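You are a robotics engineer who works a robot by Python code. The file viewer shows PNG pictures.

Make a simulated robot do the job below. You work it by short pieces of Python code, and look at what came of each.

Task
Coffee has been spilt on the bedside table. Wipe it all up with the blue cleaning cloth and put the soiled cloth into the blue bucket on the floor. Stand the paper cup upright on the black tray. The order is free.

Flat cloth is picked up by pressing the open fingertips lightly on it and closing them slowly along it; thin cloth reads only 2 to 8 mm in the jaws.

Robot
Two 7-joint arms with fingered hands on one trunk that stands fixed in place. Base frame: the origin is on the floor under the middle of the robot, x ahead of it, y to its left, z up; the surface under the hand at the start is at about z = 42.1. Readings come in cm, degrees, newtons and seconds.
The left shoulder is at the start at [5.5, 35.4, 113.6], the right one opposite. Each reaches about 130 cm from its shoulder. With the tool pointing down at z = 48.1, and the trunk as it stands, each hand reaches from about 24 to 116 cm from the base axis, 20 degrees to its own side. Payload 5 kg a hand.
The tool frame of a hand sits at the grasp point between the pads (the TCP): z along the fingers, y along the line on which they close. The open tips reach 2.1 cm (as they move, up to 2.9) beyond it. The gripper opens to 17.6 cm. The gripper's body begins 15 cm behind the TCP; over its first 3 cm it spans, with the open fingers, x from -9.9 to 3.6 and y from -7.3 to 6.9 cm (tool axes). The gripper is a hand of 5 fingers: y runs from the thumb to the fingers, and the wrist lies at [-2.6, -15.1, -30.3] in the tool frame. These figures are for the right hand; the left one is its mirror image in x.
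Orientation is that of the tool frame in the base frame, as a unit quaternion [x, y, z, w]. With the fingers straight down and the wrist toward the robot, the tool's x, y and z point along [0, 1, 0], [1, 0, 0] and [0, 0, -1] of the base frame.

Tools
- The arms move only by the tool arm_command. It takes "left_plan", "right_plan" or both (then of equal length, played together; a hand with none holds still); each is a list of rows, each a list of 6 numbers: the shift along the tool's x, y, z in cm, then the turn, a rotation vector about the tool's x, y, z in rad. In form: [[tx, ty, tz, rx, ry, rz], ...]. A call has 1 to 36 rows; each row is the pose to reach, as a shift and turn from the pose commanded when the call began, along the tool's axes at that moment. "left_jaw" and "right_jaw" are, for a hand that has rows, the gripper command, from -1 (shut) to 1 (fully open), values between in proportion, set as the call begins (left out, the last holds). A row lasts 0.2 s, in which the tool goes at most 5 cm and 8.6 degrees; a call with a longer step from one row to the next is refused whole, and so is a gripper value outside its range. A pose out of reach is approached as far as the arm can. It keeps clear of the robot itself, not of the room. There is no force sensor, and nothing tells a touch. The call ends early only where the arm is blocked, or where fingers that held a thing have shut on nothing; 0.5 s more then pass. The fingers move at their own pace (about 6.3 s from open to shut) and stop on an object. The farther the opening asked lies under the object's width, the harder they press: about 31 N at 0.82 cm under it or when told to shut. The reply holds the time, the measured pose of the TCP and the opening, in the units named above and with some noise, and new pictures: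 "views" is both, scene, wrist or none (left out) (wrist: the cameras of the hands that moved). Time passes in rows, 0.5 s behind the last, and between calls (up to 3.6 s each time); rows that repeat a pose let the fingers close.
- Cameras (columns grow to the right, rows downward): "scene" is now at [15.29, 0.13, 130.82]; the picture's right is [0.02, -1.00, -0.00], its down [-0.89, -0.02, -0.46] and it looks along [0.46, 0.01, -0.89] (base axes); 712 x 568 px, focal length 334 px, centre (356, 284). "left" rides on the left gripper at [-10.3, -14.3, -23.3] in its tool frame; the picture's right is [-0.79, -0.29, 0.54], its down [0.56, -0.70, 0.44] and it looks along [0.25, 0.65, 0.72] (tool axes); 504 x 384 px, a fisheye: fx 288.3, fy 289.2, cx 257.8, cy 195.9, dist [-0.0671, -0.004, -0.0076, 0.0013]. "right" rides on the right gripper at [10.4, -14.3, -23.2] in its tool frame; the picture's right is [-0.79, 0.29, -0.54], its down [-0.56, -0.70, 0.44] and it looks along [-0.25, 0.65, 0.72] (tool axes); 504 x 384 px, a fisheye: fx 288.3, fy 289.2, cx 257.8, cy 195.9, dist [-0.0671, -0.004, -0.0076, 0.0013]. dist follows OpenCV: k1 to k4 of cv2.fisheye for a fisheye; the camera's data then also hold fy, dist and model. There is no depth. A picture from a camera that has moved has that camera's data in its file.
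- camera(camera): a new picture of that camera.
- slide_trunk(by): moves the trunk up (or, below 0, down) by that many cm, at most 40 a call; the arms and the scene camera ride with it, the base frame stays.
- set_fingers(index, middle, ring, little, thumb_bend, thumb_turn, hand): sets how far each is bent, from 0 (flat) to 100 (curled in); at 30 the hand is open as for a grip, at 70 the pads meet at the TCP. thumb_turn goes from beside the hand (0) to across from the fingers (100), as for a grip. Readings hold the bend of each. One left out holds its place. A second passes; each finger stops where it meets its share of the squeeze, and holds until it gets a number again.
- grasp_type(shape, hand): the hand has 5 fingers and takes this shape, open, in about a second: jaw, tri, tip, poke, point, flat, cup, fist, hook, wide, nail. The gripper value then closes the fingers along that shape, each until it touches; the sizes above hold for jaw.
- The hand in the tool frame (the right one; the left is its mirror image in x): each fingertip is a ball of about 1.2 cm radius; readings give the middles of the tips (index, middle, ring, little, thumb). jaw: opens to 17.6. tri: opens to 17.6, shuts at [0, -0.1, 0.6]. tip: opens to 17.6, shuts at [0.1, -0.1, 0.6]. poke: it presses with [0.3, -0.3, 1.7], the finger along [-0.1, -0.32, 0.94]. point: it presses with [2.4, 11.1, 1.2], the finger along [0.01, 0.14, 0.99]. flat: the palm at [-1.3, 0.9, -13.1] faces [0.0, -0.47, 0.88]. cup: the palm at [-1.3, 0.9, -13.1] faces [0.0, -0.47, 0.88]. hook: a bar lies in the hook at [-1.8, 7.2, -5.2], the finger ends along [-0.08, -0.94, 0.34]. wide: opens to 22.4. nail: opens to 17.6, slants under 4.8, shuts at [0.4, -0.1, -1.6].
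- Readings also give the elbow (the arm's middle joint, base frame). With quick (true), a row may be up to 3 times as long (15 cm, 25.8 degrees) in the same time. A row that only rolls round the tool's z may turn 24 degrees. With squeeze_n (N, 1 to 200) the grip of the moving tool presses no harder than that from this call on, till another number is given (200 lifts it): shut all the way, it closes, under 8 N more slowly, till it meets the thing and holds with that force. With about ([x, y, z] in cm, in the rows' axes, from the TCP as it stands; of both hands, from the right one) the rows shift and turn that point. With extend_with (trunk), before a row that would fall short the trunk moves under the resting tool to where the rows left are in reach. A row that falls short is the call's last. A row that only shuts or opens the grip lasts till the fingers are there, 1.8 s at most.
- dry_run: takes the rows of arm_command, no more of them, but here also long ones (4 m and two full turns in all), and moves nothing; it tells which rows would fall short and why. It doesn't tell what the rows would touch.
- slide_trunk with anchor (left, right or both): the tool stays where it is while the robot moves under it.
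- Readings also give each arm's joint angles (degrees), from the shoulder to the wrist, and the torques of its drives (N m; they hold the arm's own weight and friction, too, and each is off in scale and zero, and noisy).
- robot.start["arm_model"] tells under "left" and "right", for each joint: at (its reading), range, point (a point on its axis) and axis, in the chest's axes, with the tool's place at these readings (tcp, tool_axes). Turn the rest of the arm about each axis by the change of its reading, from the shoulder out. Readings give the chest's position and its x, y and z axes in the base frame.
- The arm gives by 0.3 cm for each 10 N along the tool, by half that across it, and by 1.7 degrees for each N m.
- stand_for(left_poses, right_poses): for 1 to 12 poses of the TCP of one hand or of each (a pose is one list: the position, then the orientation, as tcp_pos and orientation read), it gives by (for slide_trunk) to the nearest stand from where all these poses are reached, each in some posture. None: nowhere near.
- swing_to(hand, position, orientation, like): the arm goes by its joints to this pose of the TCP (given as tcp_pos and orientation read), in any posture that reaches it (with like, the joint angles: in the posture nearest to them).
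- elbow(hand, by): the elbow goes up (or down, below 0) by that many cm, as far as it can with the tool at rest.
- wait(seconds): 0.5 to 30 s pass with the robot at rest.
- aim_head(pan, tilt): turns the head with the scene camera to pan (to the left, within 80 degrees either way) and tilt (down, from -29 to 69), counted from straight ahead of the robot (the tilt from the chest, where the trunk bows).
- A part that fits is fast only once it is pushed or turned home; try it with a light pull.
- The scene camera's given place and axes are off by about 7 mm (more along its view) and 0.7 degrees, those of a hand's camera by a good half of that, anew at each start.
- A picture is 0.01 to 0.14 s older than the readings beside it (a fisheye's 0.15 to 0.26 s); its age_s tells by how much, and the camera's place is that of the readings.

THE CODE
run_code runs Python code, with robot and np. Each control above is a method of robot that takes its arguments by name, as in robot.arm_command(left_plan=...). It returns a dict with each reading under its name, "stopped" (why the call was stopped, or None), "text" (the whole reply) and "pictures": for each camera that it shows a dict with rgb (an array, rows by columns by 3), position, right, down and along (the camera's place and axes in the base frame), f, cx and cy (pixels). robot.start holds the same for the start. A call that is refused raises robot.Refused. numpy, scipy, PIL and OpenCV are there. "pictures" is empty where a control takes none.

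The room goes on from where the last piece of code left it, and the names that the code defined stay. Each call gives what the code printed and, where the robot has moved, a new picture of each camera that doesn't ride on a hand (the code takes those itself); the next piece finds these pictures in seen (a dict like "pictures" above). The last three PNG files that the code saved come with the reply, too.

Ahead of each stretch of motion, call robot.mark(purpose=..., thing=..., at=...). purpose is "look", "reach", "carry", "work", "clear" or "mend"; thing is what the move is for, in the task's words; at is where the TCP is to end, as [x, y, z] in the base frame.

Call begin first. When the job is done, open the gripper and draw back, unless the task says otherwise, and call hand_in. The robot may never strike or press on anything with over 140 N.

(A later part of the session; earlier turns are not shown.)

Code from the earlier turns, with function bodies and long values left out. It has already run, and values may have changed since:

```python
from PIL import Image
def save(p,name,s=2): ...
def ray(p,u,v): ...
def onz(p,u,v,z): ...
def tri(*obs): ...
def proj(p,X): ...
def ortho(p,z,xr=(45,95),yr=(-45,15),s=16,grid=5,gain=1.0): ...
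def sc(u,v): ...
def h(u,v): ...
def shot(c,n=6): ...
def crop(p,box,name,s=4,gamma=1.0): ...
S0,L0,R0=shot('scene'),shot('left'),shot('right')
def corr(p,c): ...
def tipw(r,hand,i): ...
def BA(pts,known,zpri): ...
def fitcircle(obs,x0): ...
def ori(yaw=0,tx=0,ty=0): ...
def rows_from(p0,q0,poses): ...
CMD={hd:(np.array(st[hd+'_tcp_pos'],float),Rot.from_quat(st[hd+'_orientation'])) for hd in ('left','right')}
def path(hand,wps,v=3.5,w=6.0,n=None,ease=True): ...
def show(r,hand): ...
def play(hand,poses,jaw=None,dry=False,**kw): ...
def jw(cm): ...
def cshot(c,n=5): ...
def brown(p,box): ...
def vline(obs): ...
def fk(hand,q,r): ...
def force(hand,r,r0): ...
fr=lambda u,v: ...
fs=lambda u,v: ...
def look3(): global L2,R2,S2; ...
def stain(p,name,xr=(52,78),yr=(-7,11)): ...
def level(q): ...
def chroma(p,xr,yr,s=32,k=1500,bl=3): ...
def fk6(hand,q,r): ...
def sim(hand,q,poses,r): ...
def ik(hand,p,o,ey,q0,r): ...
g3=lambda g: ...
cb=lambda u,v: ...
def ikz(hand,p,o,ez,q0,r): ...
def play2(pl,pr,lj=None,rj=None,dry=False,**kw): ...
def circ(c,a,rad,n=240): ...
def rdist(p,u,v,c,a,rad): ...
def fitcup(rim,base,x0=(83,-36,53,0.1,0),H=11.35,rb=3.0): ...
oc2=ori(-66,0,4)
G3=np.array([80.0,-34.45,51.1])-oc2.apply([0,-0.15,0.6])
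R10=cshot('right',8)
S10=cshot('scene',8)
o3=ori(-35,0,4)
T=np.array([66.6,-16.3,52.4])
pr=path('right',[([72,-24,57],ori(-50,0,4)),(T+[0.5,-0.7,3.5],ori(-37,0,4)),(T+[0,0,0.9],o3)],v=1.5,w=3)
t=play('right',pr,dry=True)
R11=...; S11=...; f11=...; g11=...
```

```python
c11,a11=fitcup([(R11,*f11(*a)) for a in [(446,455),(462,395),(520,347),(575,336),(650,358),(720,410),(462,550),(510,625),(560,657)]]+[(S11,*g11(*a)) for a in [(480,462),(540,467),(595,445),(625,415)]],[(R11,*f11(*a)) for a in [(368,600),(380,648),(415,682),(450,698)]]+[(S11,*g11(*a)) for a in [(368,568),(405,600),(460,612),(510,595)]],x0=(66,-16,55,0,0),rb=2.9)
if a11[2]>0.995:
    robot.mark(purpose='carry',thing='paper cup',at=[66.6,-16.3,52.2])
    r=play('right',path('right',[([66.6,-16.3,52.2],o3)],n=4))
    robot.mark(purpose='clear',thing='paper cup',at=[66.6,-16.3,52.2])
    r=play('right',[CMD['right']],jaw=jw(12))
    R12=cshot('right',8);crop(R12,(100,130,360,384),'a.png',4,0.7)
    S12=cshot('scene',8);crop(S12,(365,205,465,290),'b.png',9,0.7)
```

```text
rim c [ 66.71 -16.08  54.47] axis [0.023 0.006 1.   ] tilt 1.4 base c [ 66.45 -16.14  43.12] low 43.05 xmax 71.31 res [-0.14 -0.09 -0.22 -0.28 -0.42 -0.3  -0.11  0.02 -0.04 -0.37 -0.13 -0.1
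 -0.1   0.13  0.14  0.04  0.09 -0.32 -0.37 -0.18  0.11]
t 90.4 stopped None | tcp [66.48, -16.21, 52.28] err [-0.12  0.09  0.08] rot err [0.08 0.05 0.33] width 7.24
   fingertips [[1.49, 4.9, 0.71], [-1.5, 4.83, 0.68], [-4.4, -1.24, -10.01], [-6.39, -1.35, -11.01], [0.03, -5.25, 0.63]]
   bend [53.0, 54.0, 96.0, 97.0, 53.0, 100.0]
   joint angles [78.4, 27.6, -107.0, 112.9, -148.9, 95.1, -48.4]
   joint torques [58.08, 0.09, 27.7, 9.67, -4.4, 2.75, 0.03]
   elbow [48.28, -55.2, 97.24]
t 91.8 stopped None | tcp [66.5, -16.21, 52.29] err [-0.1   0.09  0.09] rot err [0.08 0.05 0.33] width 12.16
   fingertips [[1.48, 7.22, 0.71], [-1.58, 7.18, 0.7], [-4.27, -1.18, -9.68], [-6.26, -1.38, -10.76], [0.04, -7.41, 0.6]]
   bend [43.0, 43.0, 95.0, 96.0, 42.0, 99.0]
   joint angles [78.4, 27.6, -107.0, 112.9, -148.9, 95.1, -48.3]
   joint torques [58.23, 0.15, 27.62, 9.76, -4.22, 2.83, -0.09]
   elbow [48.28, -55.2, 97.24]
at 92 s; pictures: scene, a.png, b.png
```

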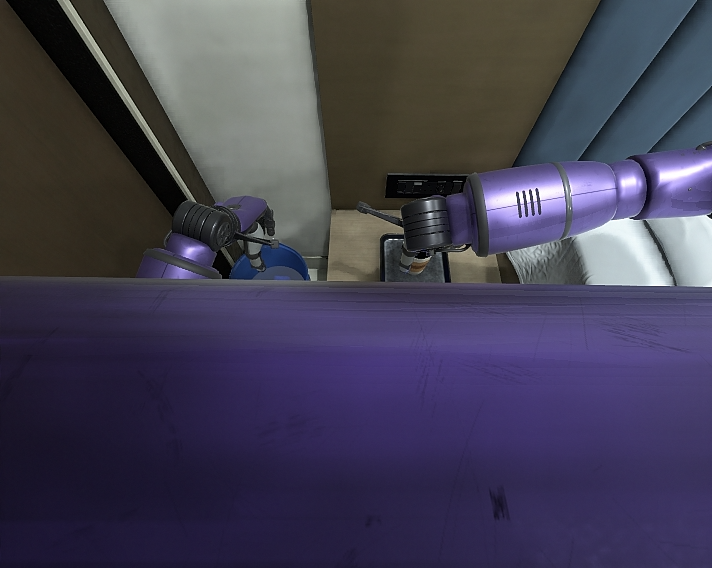

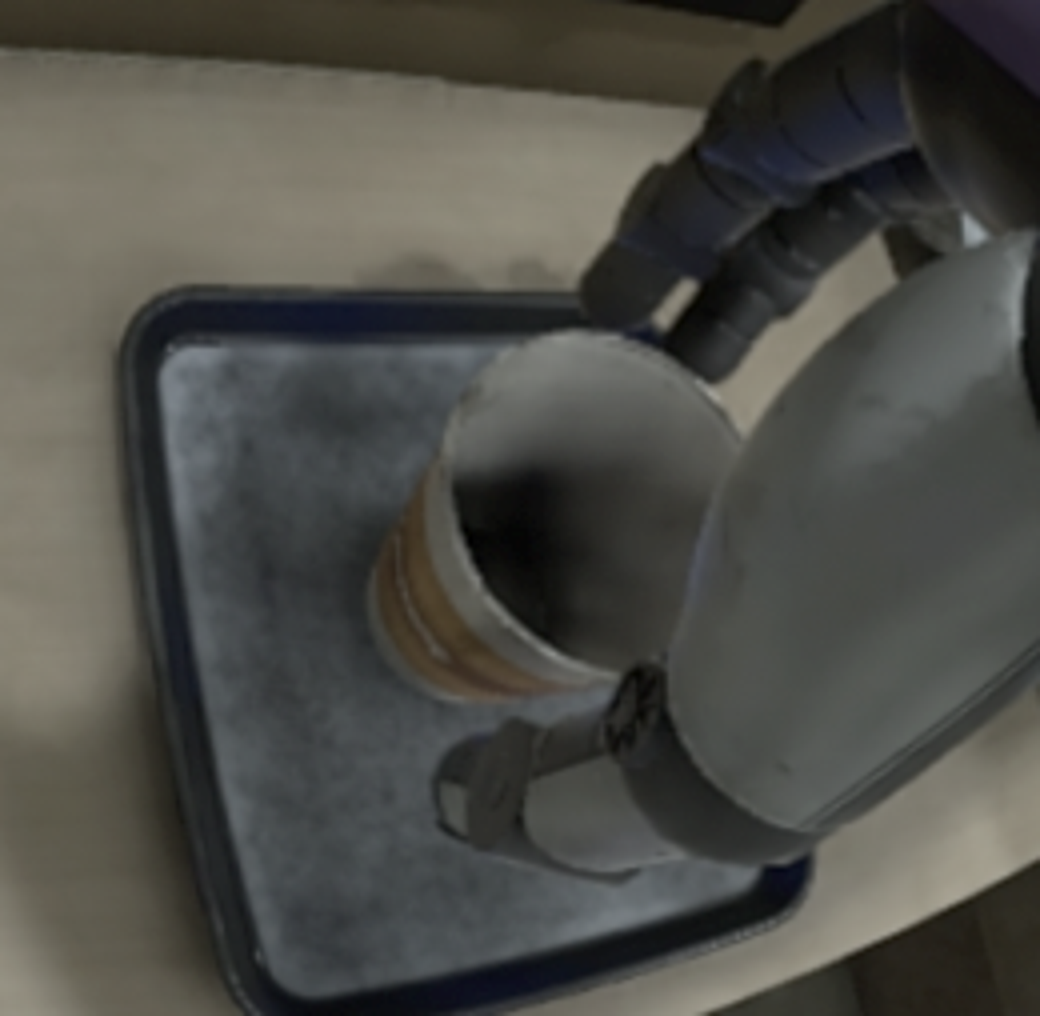

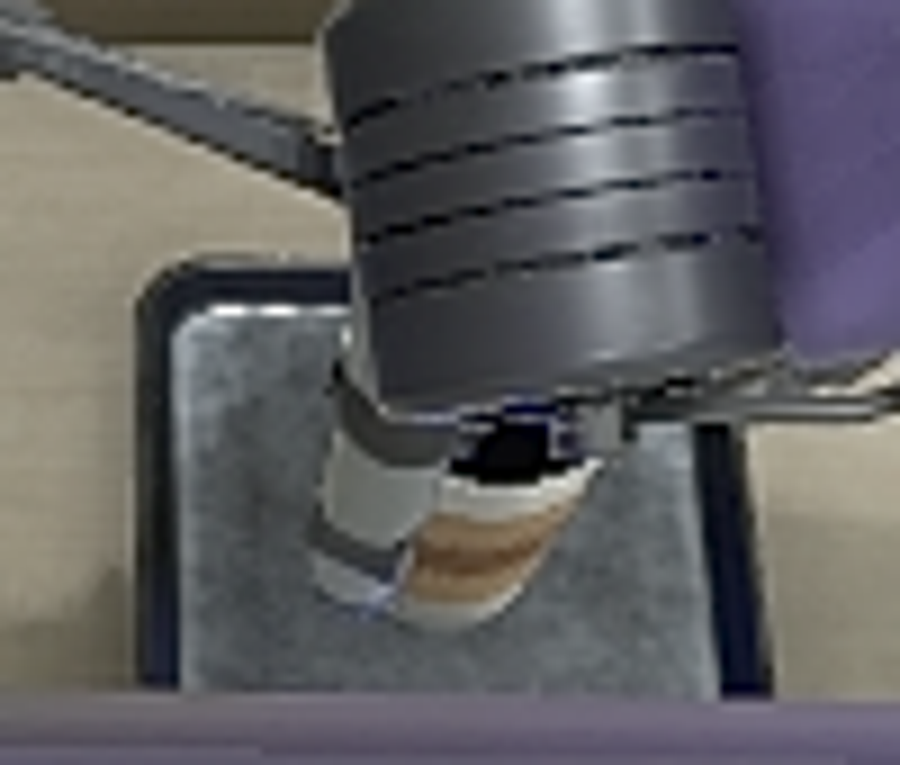

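```python
pr=path('right',[([66.6,-16.3,58.5],o3),([67,-25,67],ori(-22,0,4))],v=2.5,w=4)
t=play('right',pr,dry=True);print(t)
if 'every row' in t:
    robot.mark(purpose='clear',thing='paper cup',at=[67,-25,67])
    r=play('right',pr,jaw=1)
    R13,S13,L13=cshot('right',12),cshot('scene',12),cshot('left',6)
    Image.fromarray(np.hstack([(255*(p['rgb']/255.)**.75).astype(np.uint8) for p in (L13,R13)])).resize((1512,576),Image.BICUBIC).save('a.png')
    Image.fromarray(np.vstack([p['rgb'][165:290,220:520] for p in (S0,S13)])).resize((1200,1000),Image.BICUBIC).save('b.png')
    Image.fromarray(np.hstack([ortho(R13,42.05,(50,89),(-8,11),20,5,1.9),g3(chroma(R13,(50,89),(-8,11),20,900,2)),ortho(R12,42.05,(50,89),(-8,11),20,5,1.9),g3(chroma(R12,(50,89),(-8,11),20,900,2))])).save('c.png')
```

```text
every row is in reach
right fingertips at the last pose, as now bent (base frame): [[74.1, -26.2, 66.5], [73.0, -29.0, 66.3], [63.9, -29.1, 76.5], [62.9, -31.0, 77.5], [60.0, -22.2, 66.5]]
t 94.3 stopped None | tcp [66.77, -24.86, 67.02] err [-0.23  0.14  0.02] rot err [ 0.17 -0.15 -0.14] width 17.37
   fingertips [[1.57, 9.93, 0.54], [-1.45, 10.11, 0.7], [-4.27, -1.18, -9.68], [-6.26, -1.38, -10.76], [-0.02, -10.03, 0.47]]
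   bend [30.0, 30.0, 95.0, 96.0, 29.0, 97.0]
   joint angles [90.9, 45.0, -103.9, 128.5, -142.7, 88.2, -66.7]
   joint torques [55.25, 2.54, 29.78, 5.92, -5.07, 1.24, -0.03]
   elbow [42.8, -68.17, 108.18]
at 94 s; pictures: scene, a.png, b.png, c.png
```

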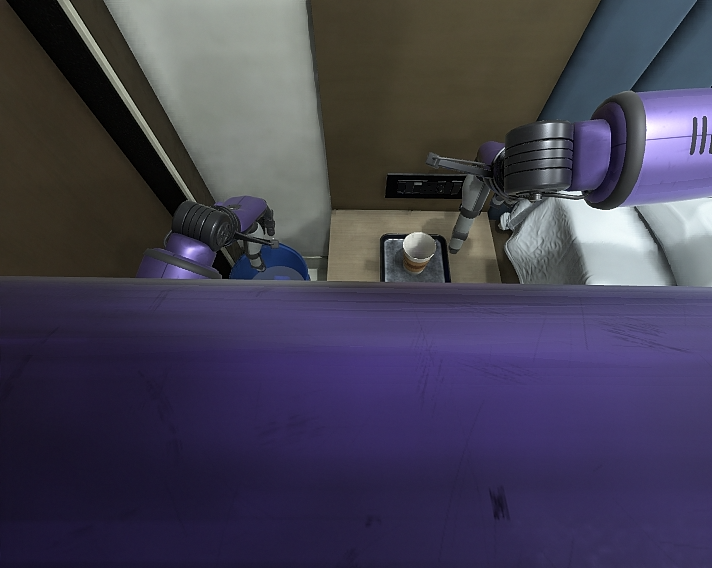

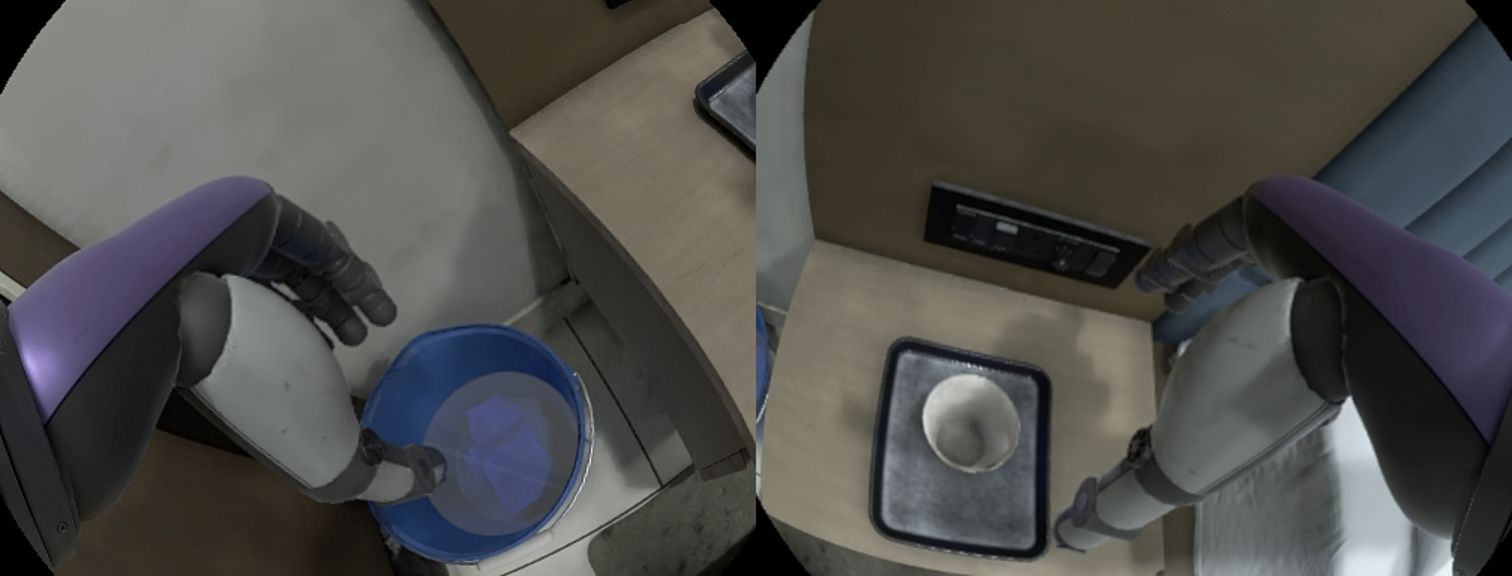

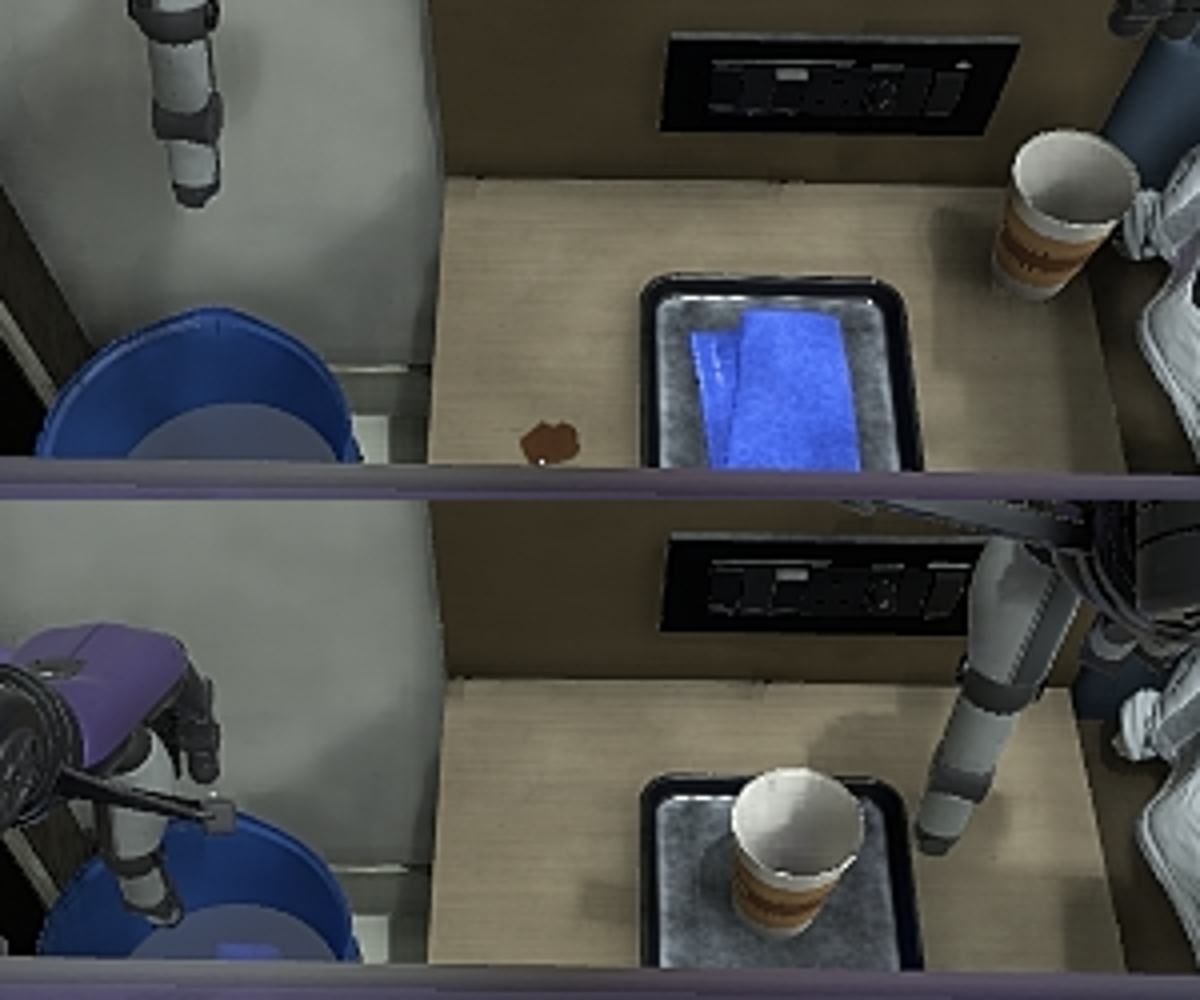

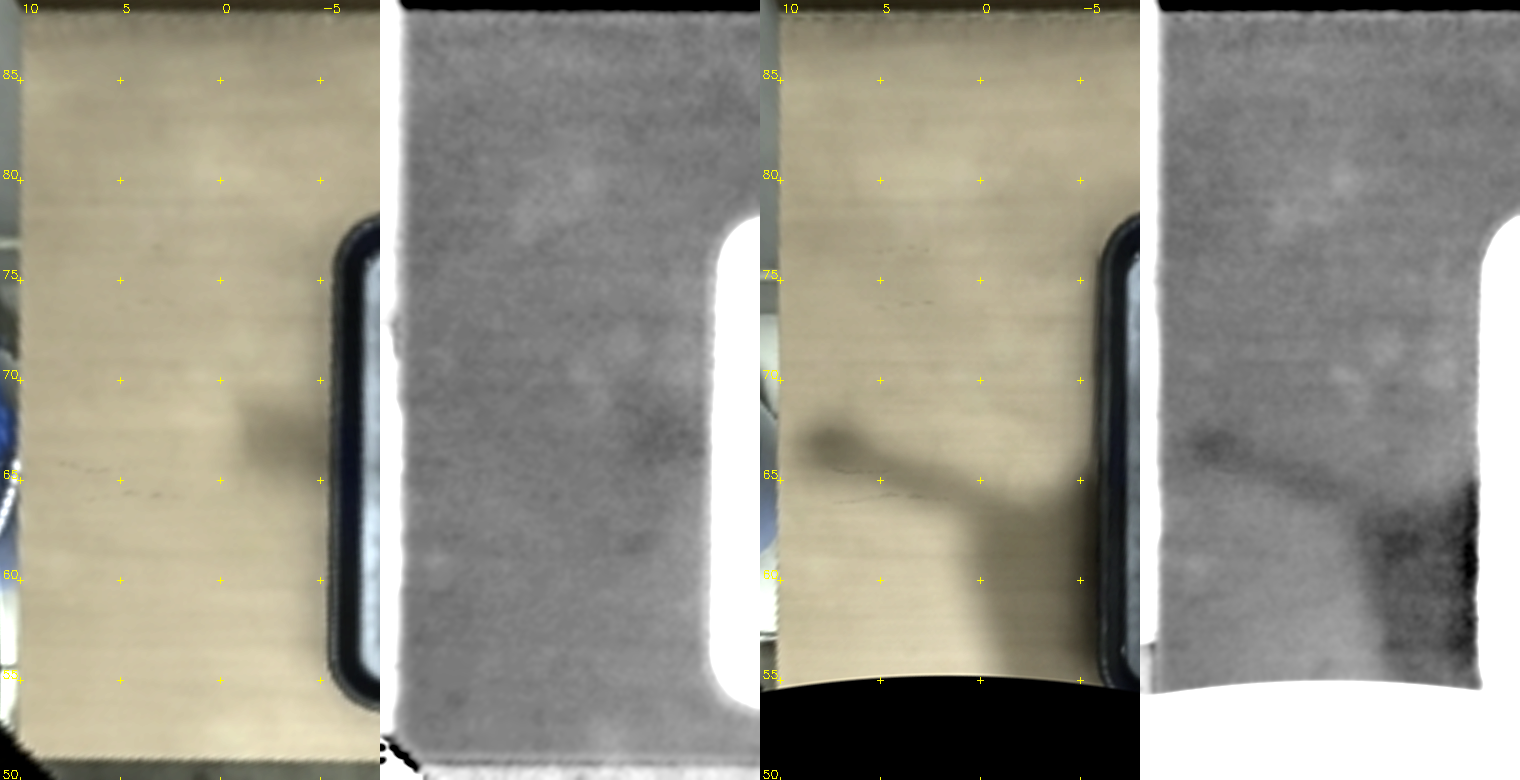

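Request:
hand_in()

```text
Handed in.
```

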